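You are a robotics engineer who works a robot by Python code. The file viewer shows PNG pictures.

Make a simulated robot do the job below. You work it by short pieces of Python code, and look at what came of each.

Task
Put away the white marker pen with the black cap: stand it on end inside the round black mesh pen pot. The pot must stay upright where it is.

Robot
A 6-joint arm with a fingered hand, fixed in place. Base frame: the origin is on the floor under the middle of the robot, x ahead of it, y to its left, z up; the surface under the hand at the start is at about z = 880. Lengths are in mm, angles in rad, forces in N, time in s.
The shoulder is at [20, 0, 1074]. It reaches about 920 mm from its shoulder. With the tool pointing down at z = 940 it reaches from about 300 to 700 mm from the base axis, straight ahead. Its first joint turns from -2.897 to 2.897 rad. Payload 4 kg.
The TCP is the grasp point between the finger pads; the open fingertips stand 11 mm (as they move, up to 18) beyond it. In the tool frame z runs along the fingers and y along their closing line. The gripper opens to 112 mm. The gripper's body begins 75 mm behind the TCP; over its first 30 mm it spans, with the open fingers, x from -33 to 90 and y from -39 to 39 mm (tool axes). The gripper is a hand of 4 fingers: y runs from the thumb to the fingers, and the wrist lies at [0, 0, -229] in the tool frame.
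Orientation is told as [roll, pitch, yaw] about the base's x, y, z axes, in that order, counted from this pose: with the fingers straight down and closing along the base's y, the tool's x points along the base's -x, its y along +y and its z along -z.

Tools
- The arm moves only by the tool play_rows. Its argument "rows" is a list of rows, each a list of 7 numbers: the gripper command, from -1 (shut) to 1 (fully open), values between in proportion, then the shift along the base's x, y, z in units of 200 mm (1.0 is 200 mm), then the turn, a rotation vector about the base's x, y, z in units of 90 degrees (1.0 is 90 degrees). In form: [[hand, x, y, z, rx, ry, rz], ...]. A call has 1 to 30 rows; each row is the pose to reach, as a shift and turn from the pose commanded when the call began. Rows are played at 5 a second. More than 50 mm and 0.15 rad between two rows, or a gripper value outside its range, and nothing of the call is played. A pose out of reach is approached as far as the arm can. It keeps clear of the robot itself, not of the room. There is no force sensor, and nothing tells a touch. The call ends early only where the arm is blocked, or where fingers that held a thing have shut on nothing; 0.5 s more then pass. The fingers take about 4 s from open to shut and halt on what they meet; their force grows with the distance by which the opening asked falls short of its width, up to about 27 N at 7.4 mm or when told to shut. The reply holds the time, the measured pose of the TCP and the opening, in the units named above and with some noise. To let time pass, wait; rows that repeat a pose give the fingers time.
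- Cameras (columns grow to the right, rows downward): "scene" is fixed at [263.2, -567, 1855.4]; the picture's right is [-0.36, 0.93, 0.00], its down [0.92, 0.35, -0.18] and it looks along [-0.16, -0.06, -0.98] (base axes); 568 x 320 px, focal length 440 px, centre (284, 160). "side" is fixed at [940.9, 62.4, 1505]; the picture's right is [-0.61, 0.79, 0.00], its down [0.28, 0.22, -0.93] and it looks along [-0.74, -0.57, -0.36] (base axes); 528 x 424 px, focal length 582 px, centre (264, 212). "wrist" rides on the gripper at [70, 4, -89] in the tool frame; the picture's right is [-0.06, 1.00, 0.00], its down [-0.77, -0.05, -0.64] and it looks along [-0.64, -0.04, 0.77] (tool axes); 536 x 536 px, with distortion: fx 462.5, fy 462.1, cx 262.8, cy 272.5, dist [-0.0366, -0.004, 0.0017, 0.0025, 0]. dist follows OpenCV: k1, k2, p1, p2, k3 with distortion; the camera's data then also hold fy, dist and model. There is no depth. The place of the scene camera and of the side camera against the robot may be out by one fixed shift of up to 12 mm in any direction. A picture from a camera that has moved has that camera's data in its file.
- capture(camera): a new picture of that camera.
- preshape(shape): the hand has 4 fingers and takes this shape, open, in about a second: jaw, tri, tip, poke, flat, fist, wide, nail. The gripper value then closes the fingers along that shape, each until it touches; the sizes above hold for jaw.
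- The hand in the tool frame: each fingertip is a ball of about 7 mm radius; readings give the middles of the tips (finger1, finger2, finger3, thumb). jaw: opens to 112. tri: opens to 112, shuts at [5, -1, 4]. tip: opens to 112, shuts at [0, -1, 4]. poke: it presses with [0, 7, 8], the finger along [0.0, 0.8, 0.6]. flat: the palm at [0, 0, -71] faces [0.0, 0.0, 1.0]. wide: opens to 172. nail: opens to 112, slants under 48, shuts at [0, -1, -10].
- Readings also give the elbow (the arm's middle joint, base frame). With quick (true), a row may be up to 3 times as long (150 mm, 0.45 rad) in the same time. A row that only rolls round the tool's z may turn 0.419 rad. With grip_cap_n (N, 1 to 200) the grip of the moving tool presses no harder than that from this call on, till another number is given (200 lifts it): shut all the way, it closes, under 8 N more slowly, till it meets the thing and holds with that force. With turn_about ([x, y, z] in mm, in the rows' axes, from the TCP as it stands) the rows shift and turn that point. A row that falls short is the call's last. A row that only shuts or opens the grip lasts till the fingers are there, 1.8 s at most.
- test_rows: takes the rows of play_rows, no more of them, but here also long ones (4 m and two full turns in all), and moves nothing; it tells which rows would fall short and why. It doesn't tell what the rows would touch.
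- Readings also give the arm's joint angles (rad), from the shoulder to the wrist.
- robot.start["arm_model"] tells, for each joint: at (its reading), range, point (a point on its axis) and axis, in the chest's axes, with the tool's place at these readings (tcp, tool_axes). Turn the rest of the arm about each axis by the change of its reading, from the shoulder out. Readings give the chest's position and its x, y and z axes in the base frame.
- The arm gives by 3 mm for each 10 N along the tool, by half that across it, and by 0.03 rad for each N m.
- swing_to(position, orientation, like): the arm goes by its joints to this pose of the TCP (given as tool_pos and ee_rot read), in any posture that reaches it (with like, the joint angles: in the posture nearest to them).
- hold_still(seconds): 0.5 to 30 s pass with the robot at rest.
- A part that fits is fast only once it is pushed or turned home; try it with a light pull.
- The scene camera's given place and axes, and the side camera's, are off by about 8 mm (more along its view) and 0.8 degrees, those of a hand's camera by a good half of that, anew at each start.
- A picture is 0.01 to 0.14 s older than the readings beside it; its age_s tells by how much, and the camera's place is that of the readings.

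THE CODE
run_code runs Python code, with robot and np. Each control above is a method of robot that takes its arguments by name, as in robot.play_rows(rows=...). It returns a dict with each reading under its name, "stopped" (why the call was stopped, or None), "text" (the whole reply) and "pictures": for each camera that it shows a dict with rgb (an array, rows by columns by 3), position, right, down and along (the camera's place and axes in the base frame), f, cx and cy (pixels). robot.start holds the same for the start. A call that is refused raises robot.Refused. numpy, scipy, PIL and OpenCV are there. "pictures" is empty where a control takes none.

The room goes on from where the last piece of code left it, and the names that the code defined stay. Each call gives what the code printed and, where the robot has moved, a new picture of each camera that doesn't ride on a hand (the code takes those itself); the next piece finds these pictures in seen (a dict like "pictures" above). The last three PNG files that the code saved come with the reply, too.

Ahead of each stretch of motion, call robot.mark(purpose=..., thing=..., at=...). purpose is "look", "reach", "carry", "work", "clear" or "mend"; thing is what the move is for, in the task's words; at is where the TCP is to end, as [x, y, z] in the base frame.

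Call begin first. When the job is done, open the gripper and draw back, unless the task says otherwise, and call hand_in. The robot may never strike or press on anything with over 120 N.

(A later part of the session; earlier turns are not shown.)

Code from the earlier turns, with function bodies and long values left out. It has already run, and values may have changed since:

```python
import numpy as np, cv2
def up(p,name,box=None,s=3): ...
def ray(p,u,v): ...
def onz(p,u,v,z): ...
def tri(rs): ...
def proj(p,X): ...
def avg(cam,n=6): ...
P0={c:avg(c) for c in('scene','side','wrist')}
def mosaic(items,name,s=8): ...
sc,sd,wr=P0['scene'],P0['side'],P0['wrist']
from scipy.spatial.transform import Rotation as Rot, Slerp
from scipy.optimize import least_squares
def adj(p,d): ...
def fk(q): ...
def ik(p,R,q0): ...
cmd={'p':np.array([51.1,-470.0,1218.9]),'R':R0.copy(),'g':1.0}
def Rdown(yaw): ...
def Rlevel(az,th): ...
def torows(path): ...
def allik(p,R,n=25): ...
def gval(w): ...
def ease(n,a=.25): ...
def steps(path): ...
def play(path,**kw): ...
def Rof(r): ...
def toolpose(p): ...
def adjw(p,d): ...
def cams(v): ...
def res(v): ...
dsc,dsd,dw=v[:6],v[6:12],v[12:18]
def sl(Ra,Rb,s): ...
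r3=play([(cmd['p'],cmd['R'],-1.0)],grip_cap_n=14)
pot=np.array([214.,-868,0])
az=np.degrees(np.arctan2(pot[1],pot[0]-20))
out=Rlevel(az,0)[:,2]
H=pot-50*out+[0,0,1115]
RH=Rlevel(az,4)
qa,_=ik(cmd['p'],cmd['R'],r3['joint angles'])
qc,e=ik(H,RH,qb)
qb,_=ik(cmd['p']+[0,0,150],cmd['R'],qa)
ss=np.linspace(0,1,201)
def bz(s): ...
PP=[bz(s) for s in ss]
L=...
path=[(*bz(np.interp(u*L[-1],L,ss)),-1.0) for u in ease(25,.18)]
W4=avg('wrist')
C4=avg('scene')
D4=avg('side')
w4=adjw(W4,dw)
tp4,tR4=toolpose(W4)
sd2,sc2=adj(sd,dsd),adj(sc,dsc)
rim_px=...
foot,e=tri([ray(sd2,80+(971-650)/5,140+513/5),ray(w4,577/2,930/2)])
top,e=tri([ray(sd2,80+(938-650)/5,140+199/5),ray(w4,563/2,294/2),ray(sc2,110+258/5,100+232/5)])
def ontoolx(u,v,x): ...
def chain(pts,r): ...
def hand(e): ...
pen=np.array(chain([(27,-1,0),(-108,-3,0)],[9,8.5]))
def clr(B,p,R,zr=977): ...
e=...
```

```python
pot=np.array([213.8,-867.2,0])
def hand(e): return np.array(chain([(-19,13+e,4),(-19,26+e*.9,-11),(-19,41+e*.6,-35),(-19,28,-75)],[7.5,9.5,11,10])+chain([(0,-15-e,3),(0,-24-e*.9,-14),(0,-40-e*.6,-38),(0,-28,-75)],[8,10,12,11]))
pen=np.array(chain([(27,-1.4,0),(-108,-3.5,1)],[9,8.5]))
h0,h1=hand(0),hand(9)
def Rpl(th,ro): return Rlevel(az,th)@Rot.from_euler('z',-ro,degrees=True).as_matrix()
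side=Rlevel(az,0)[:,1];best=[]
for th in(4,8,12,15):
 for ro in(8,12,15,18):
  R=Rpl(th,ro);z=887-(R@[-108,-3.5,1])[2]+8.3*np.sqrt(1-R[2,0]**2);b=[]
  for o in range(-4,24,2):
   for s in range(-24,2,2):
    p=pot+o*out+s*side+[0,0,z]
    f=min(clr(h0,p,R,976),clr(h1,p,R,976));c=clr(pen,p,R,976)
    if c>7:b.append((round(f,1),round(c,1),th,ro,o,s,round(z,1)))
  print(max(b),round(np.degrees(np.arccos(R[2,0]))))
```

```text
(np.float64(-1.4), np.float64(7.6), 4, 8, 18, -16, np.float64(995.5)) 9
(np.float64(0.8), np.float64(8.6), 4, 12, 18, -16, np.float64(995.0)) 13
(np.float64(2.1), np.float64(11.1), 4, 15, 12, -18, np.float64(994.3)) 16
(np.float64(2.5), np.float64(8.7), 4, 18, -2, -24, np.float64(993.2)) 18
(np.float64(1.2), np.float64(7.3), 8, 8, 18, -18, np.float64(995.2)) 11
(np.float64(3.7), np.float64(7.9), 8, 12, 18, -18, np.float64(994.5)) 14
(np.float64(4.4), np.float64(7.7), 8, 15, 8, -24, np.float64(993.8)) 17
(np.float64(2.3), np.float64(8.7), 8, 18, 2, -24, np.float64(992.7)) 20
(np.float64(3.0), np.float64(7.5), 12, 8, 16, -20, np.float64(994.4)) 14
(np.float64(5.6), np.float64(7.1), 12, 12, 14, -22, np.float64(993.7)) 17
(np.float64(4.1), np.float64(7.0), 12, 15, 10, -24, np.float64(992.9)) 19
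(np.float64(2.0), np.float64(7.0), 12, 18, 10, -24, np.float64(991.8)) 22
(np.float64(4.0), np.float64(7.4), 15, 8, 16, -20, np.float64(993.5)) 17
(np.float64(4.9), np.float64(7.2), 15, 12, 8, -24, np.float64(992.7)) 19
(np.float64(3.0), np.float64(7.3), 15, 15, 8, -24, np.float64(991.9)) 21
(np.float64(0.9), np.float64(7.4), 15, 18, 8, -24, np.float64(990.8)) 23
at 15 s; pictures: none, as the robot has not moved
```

```python
RF=Rpl(11,12);F=pot+13*out-20*side+[0,0,995.]
ft=np.array([-108,-3.5,1.]);f0=cmd['p']+cmd['R']@ft;f1=F+RF@ft;print(f0,f1)
Ra=cmd['R'].copy()
spec=[(.1,1007,.03),(.35,1006,.1),(.65,1003,.2),(.9,998,.3),(1,991,.38),
      (1,983,.45),(1,968,.57),(1,950,.7),(1,932,.82),(1,916,.92),(1,903,.98),(1,895,1),(1,f1[2],1)]
path=[]
for s,z,a in spec:
    R=sl(Ra,RF,a);f=np.r_[(f0+(f1-f0)*s)[:2],z];p=f-R@ft;path.append((p,R,-1.0))
    print(p.round(),round(clr(pen,p,R),1),round(clr(h0,p,R),1))
t=robot.test_rows(rows=torows(path))['text'];print(steps(path),t)
assert 'every row is in reach' in t and min(clr(pen,p,R) for p,R,g in path)>6
robot.mark(purpose='carry',thing='white marker pen with the black cap',at=F.tolist())
r5=play(path[:5])
Dx=robot.capture(camera='side')['pictures']['side']
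df=np.abs(cv2.blur(np.asarray(Dx['rgb'],float)-D4['rgb'],(3,3)))[275:303,104:156].mean();print('pot diff',df)
if df<4 and not r5['stopped']: r6=play(path[5:])
W6=avg('wrist',3);C6=avg('scene');D6=avg('side')
up({'rgb':np.clip((W6['rgb']/255)**0.7*255,0,255)},'a.png',s=2)
mosaic([(C6,(110,110,220,220)),(D6,(85,195,195,305))],'b.png',7)
```

```text
[ 205.08402106 -812.06173141 1007.1933261 ] [ 213.36844666 -860.82639186  890.39583219]
[ 205. -824. 1115.] 22.8 111.1
[ 208. -837. 1114.] 20.5 109.9
[ 213. -852. 1111.] 21.7 107.4
[ 218. -865. 1106.] 26.2 103.6
[ 221. -871. 1098.] 27.0 97.5
[ 223. -871. 1090.] 24.7 90.1
[ 226. -872. 1075.] 24.1 76.3
[ 229. -873. 1056.] 24.1 59.7
[ 232. -874. 1038.] 21.7 43.3
[ 234. -875. 1021.] 17.1 28.7
[ 236. -875. 1008.] 12.8 16.7
[ 236. -876. 1000.] 10.4 9.2
[ 236. -876.  995.] 9.2 4.8
(np.float64(18.833870500937607), 0.03150631117568564) every row is in reach
fingertips at the last pose, as now bent (base frame): [[229.0, -885.0, 1015.0], [226.0, -882.0, 997.0], [221.0, -880.0, 979.0], [251.0, -875.0, 992.0]]
clock: 16.6
tool_pos: [220.9, -870.4, 1098.1]
ee_rot: [0.603, 1.43, 2.398]
gripper_width: 14.4
shape: jaw
fingertips: [[19.1, 13.4, 3.3], [0.1, 12.4, 3.9], [-19.0, 12.4, 3.7], [-0.6, -14.6, 3.0]]
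joint angles: [1.342, 1.159, 0.0, 0.768, 0.009, -0.243, 1.494]
elbow: [104.3, -358.6, 1191.5]
joints allow a turn about the tool's z of: [1.396, -4.363]
chest position: [0.4, -0.2, 1074.5]
chest axes: [[1.0, 0.0, 0.0], [0.0, 1.0, 0.0], [0.0, 0.0, 1.0]]
pot diff 2.899644722561389
clock: 18.6
tool_pos: [236.2, -875.1, 994.3]
ee_rot: [0.805, 1.289, 2.612]
gripper_width: 14.4
shape: jaw
fingertips: [[19.1, 13.4, 3.3], [0.1, 12.4, 3.9], [-19.0, 12.4, 3.7], [-0.6, -14.6, 3.0]]
joint angles: [1.316, 1.337, 0.0, 0.654, 0.04, -0.227, 1.382]
elbow: [119.6, -374.2, 1129.9]
joints allow a turn about the tool's z of: [1.571, -4.363]
chest position: [0.4, -0.2, 1074.5]
chest axes: [[1.0, 0.0, 0.0], [0.0, 1.0, 0.0], [0.0, 0.0, 1.0]]
at 19 s; pictures: scene, side, a.png, b.png
```

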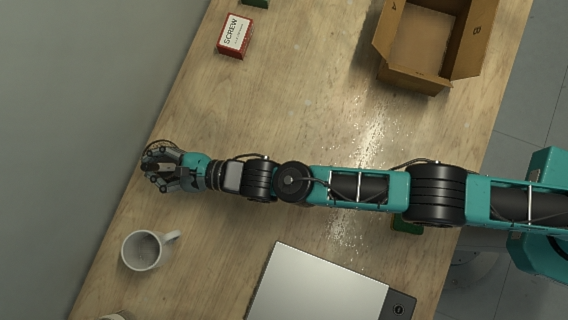

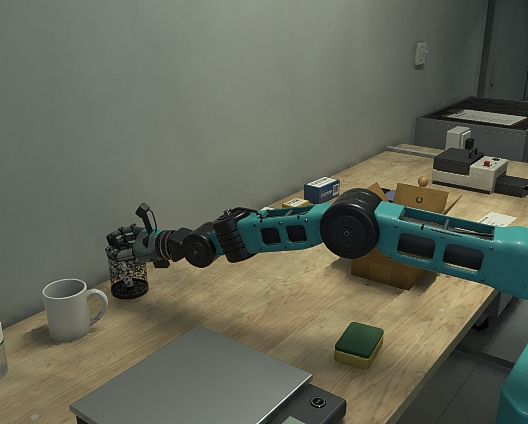

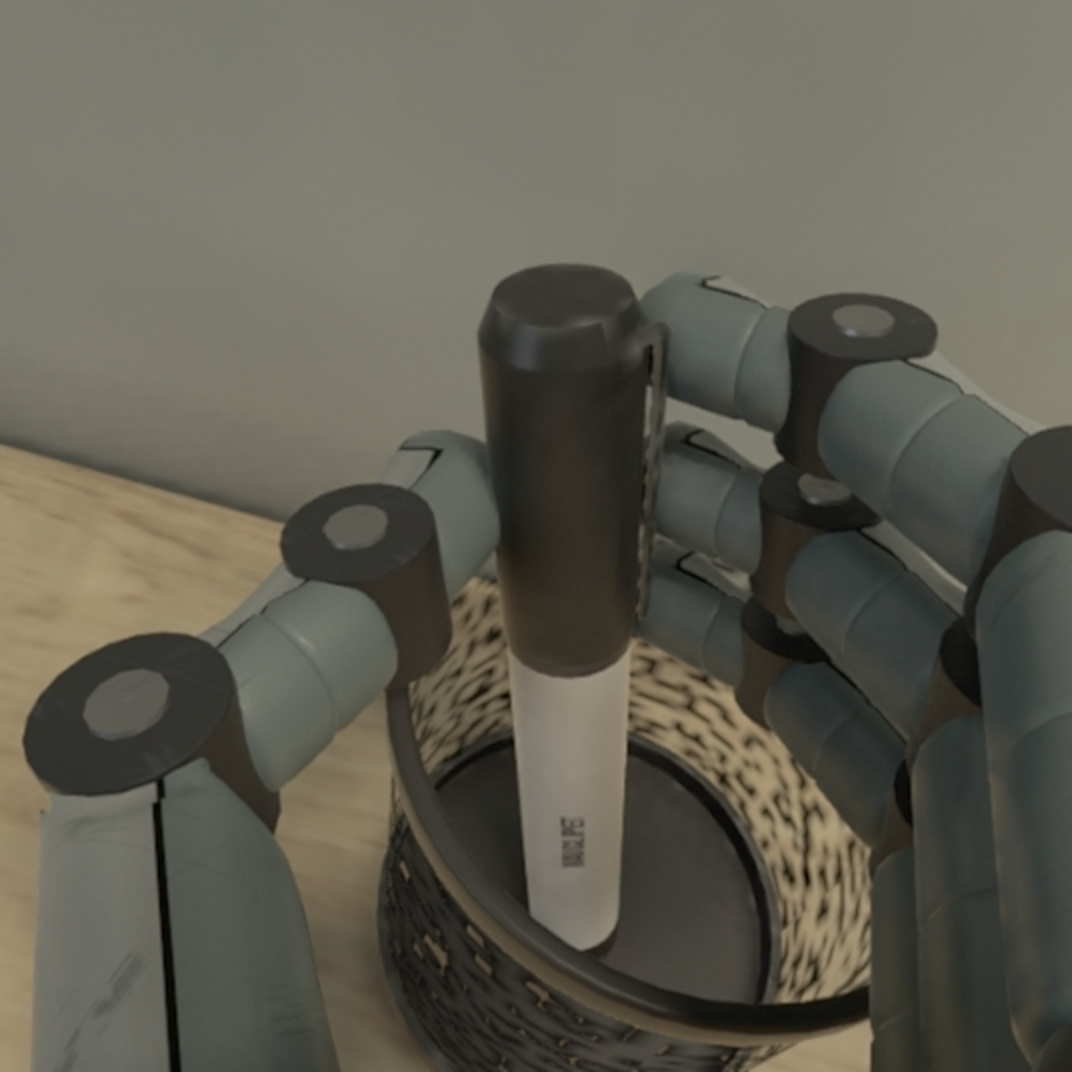

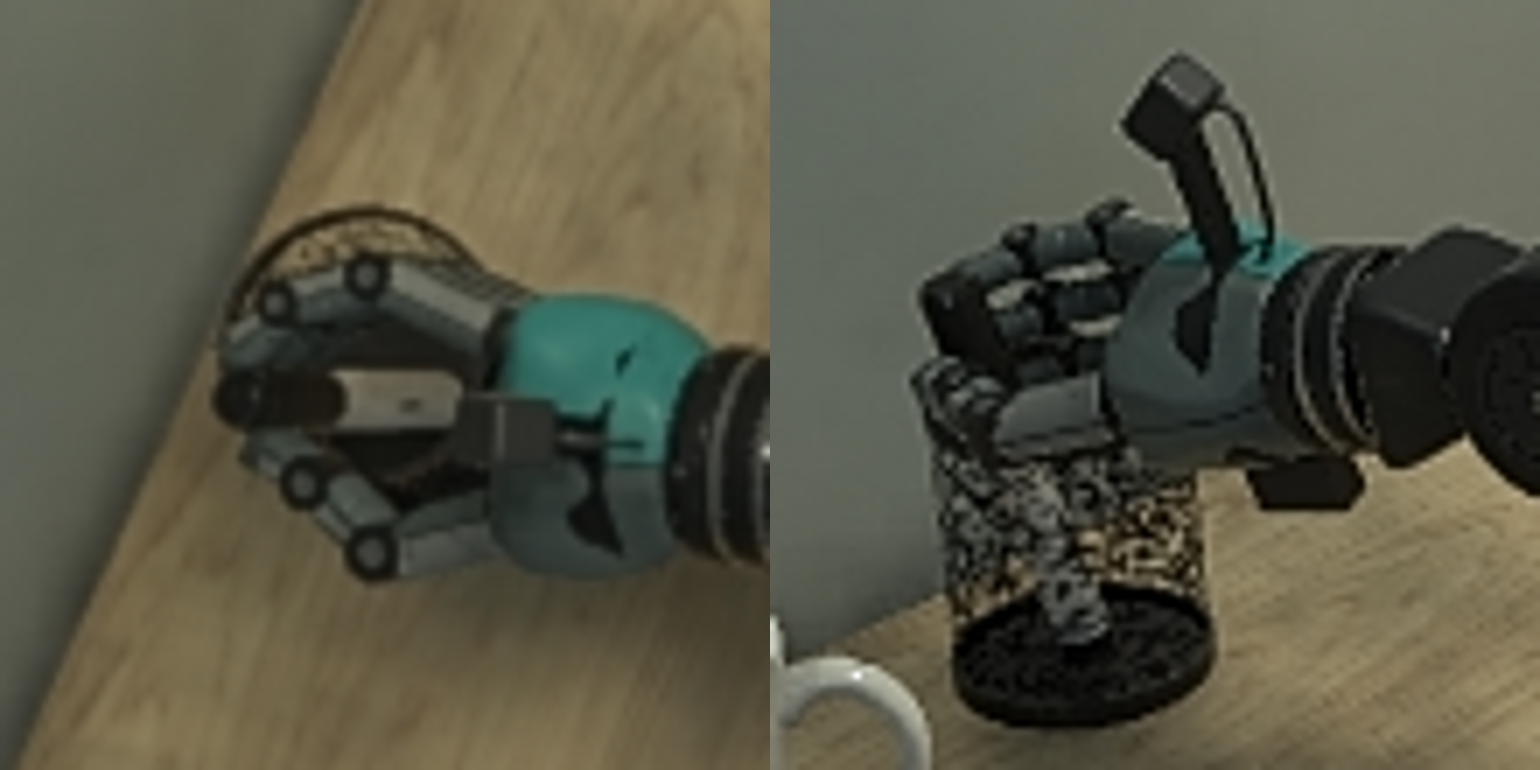

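```python
robot.mark(purpose='clear',thing='white marker pen with the black cap',at=F.tolist())
r7=play([(cmd['p'],cmd['R'],gval(56))])
W7=avg('wrist',3);C7=avg('scene');D7=avg('side')
up({'rgb':np.clip((W7['rgb']/255)**0.7*255,0,255)},'a.png',s=2)
mosaic([(C7,(110,110,220,220)),(D7,(85,195,195,305))],'b.png',7)
```

```text
clock: 20.3
tool_pos: [236.1, -875.1, 994.2]
ee_rot: [0.805, 1.289, 2.612]
gripper_width: 54.8
shape: jaw
fingertips: [[19.0, 34.4, 4.0], [-0.4, 33.3, 4.3], [-18.4, 33.6, 4.0], [0.0, -36.5, 2.7]]
joint angles: [1.316, 1.337, 0.0, 0.654, 0.038, -0.227, 1.382]
elbow: [119.6, -374.2, 1129.9]
joints allow a turn about the tool's z of: [1.571, -4.363]
chest position: [0.4, -0.2, 1074.5]
chest axes: [[1.0, 0.0, 0.0], [0.0, 1.0, 0.0], [0.0, 0.0, 1.0]]
at 20 s; pictures: scene, side, a.png, b.png
```

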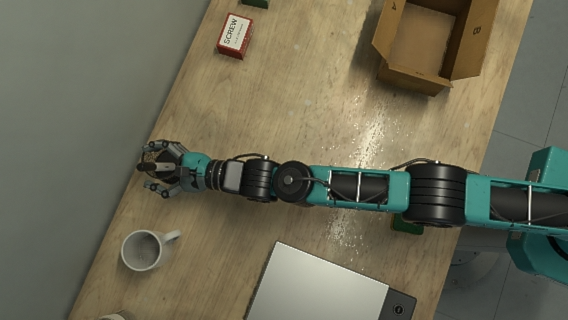

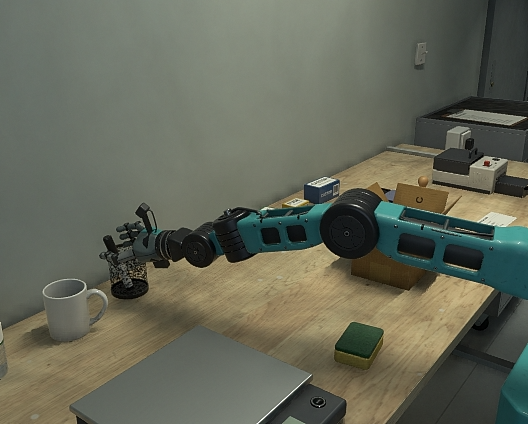

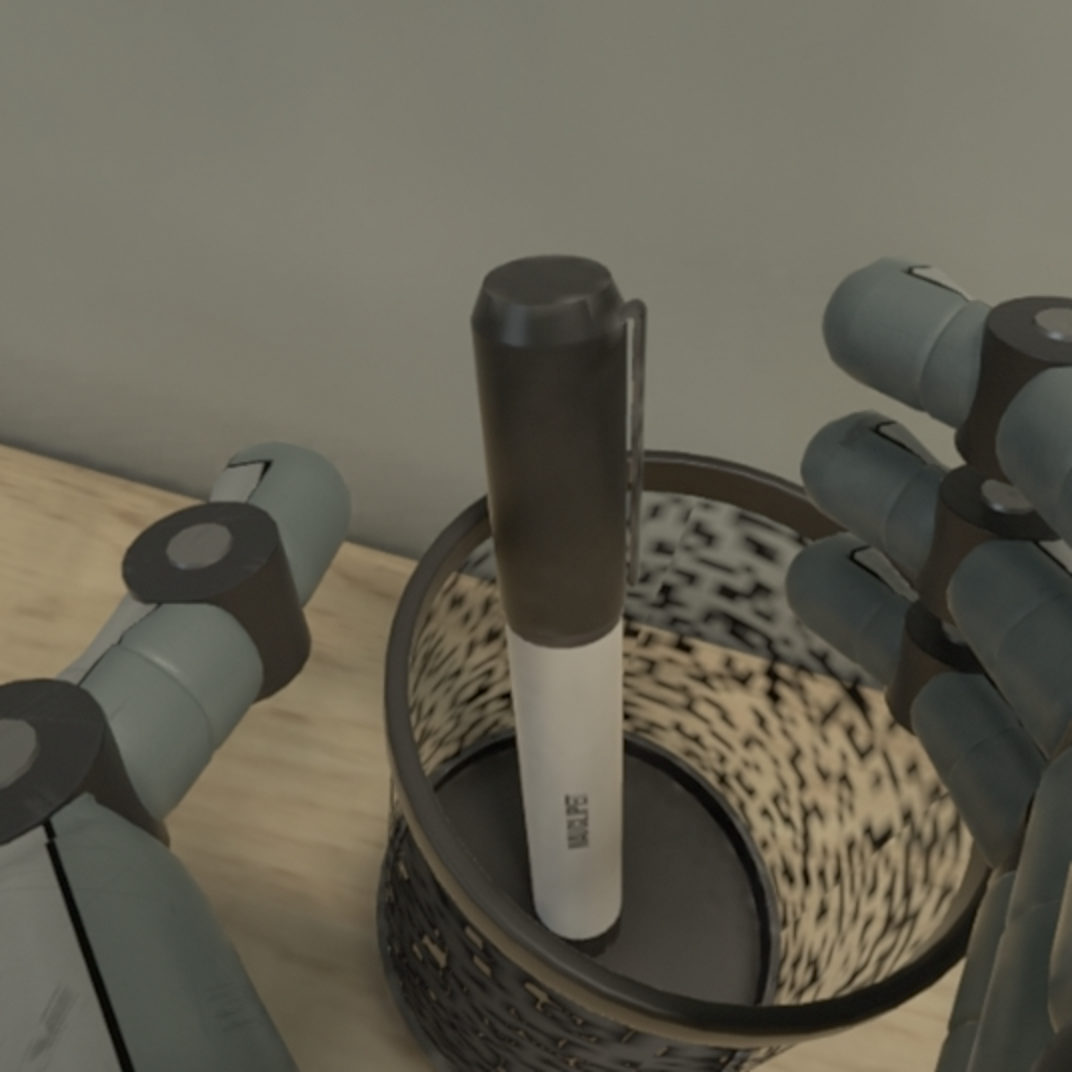

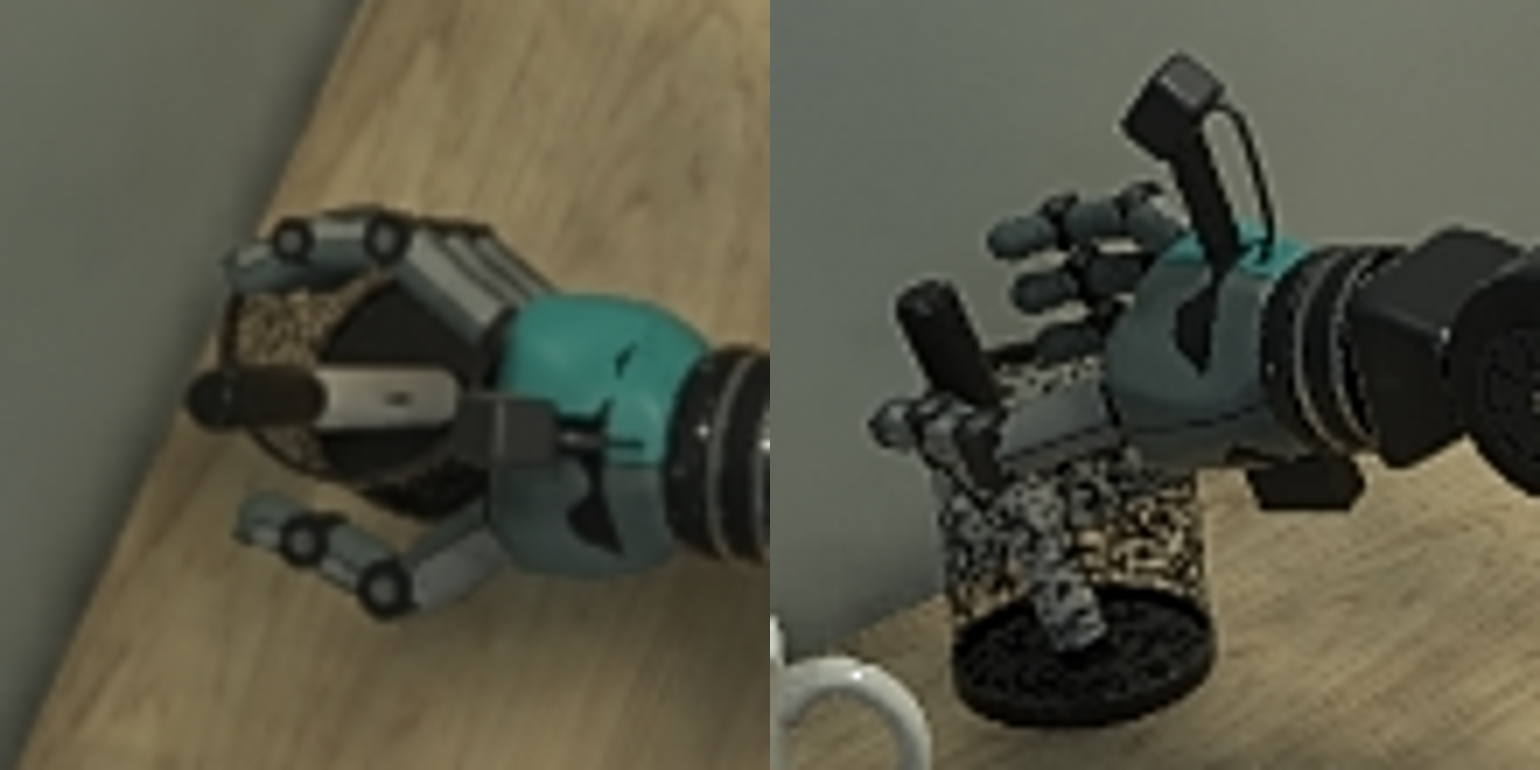

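```python
p0=cmd['p'].copy();E=p0-120*out+[0,0,115];c=p0-25*out+[0,0,60]
path=[((1-s)**2*p0+2*s*(1-s)*c+s*s*E,cmd['R'],min(1.0,gval(56+56*min(1,s*1.15)))) for s in ease(10,.3)]
t=robot.test_rows(rows=torows(path))['text'];print(steps(path),t);assert 'every row is in reach' in t
robot.mark(purpose='clear',thing='white marker pen with the black cap',at=E.tolist())
r8=play(path)
W8=avg('wrist',3);C8=avg('scene');D8=avg('side')
up({'rgb':np.clip((W8['rgb']/255)**0.7*255,0,255)},'a.png',s=2)
mosaic([(P0['side'],(85,205,185,305)),(D8,(85,205,185,305))],'b.png',7)
```

```text
(np.float64(26.81635759324767), 0.0) every row is in reach
fingertips at the last pose, as now bent (base frame): [[183.0, -773.0, 1135.0], [179.0, -771.0, 1116.0], [174.0, -768.0, 1098.0], [245.0, -752.0, 1102.0]]
clock: 22.8
tool_pos: [210.1, -756.6, 1112.0]
ee_rot: [0.808, 1.29, 2.612]
gripper_width: 111.2
shape: jaw
fingertips: [[19.2, 63.1, 2.9], [-0.3, 61.6, 3.5], [-19.3, 63.4, 4.9], [-0.5, -62.7, 2.4]]
joint angles: [1.304, 0.791, 0.0, 1.48, 0.056, -0.504, 1.401]
elbow: [99.2, -292.4, 1319.2]
joints allow a turn about the tool's z of: [1.571, -4.363]
chest position: [0.4, -0.2, 1074.5]
chest axes: [[1.0, 0.0, 0.0], [0.0, 1.0, 0.0], [0.0, 0.0, 1.0]]
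at 23 s; pictures: scene, side, a.png, b.png
```

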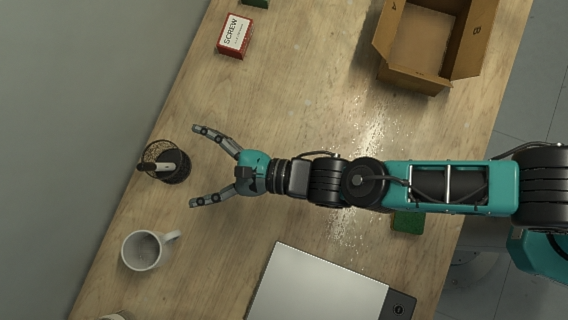

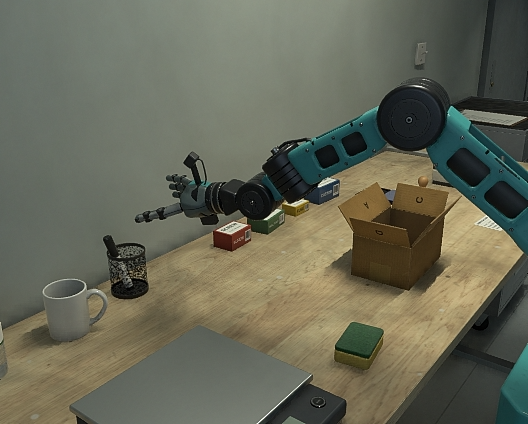

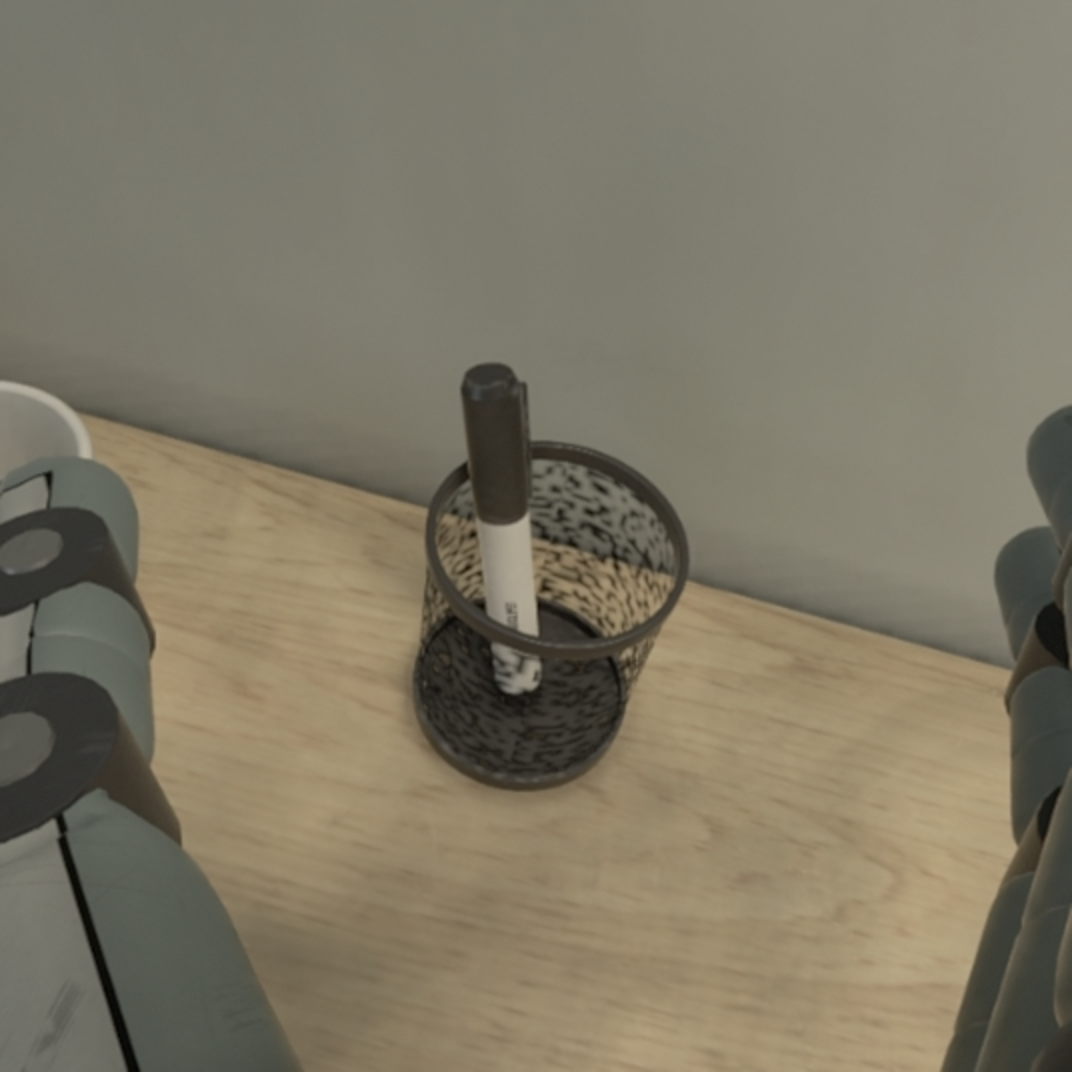

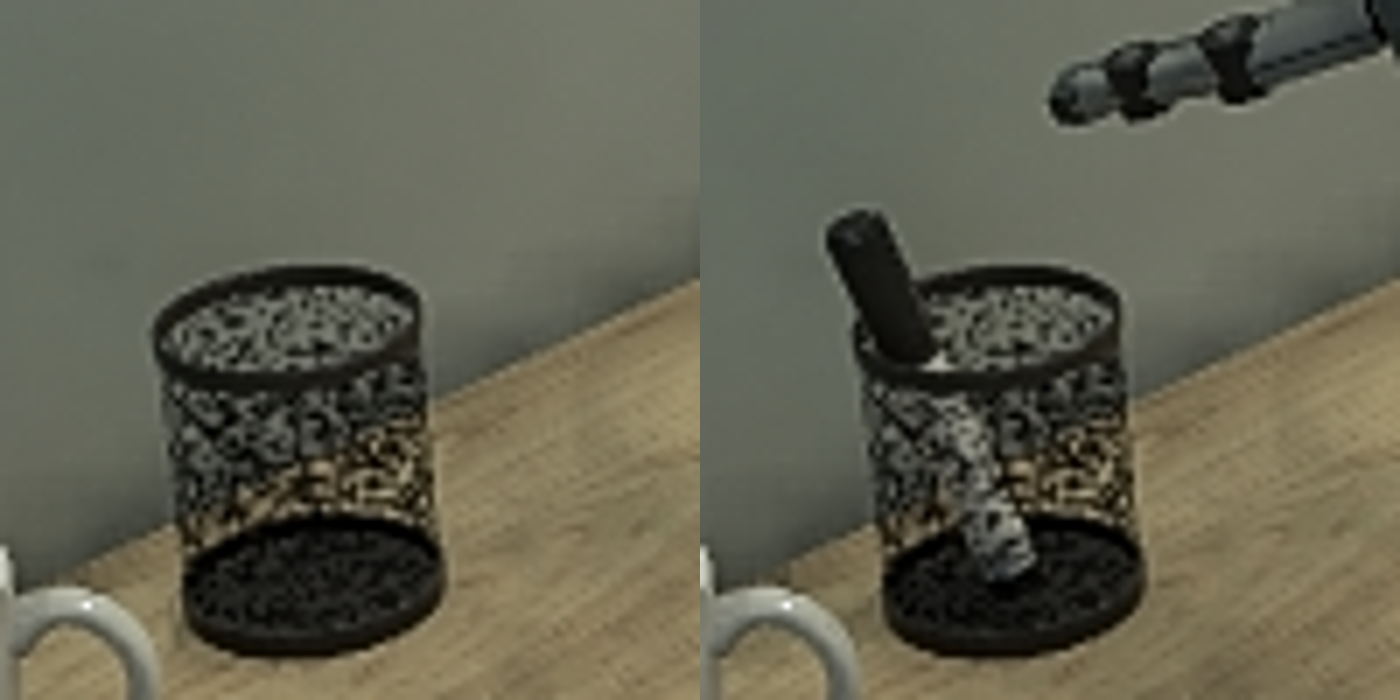

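Request:
hand_in()

```text
Handed in.
```

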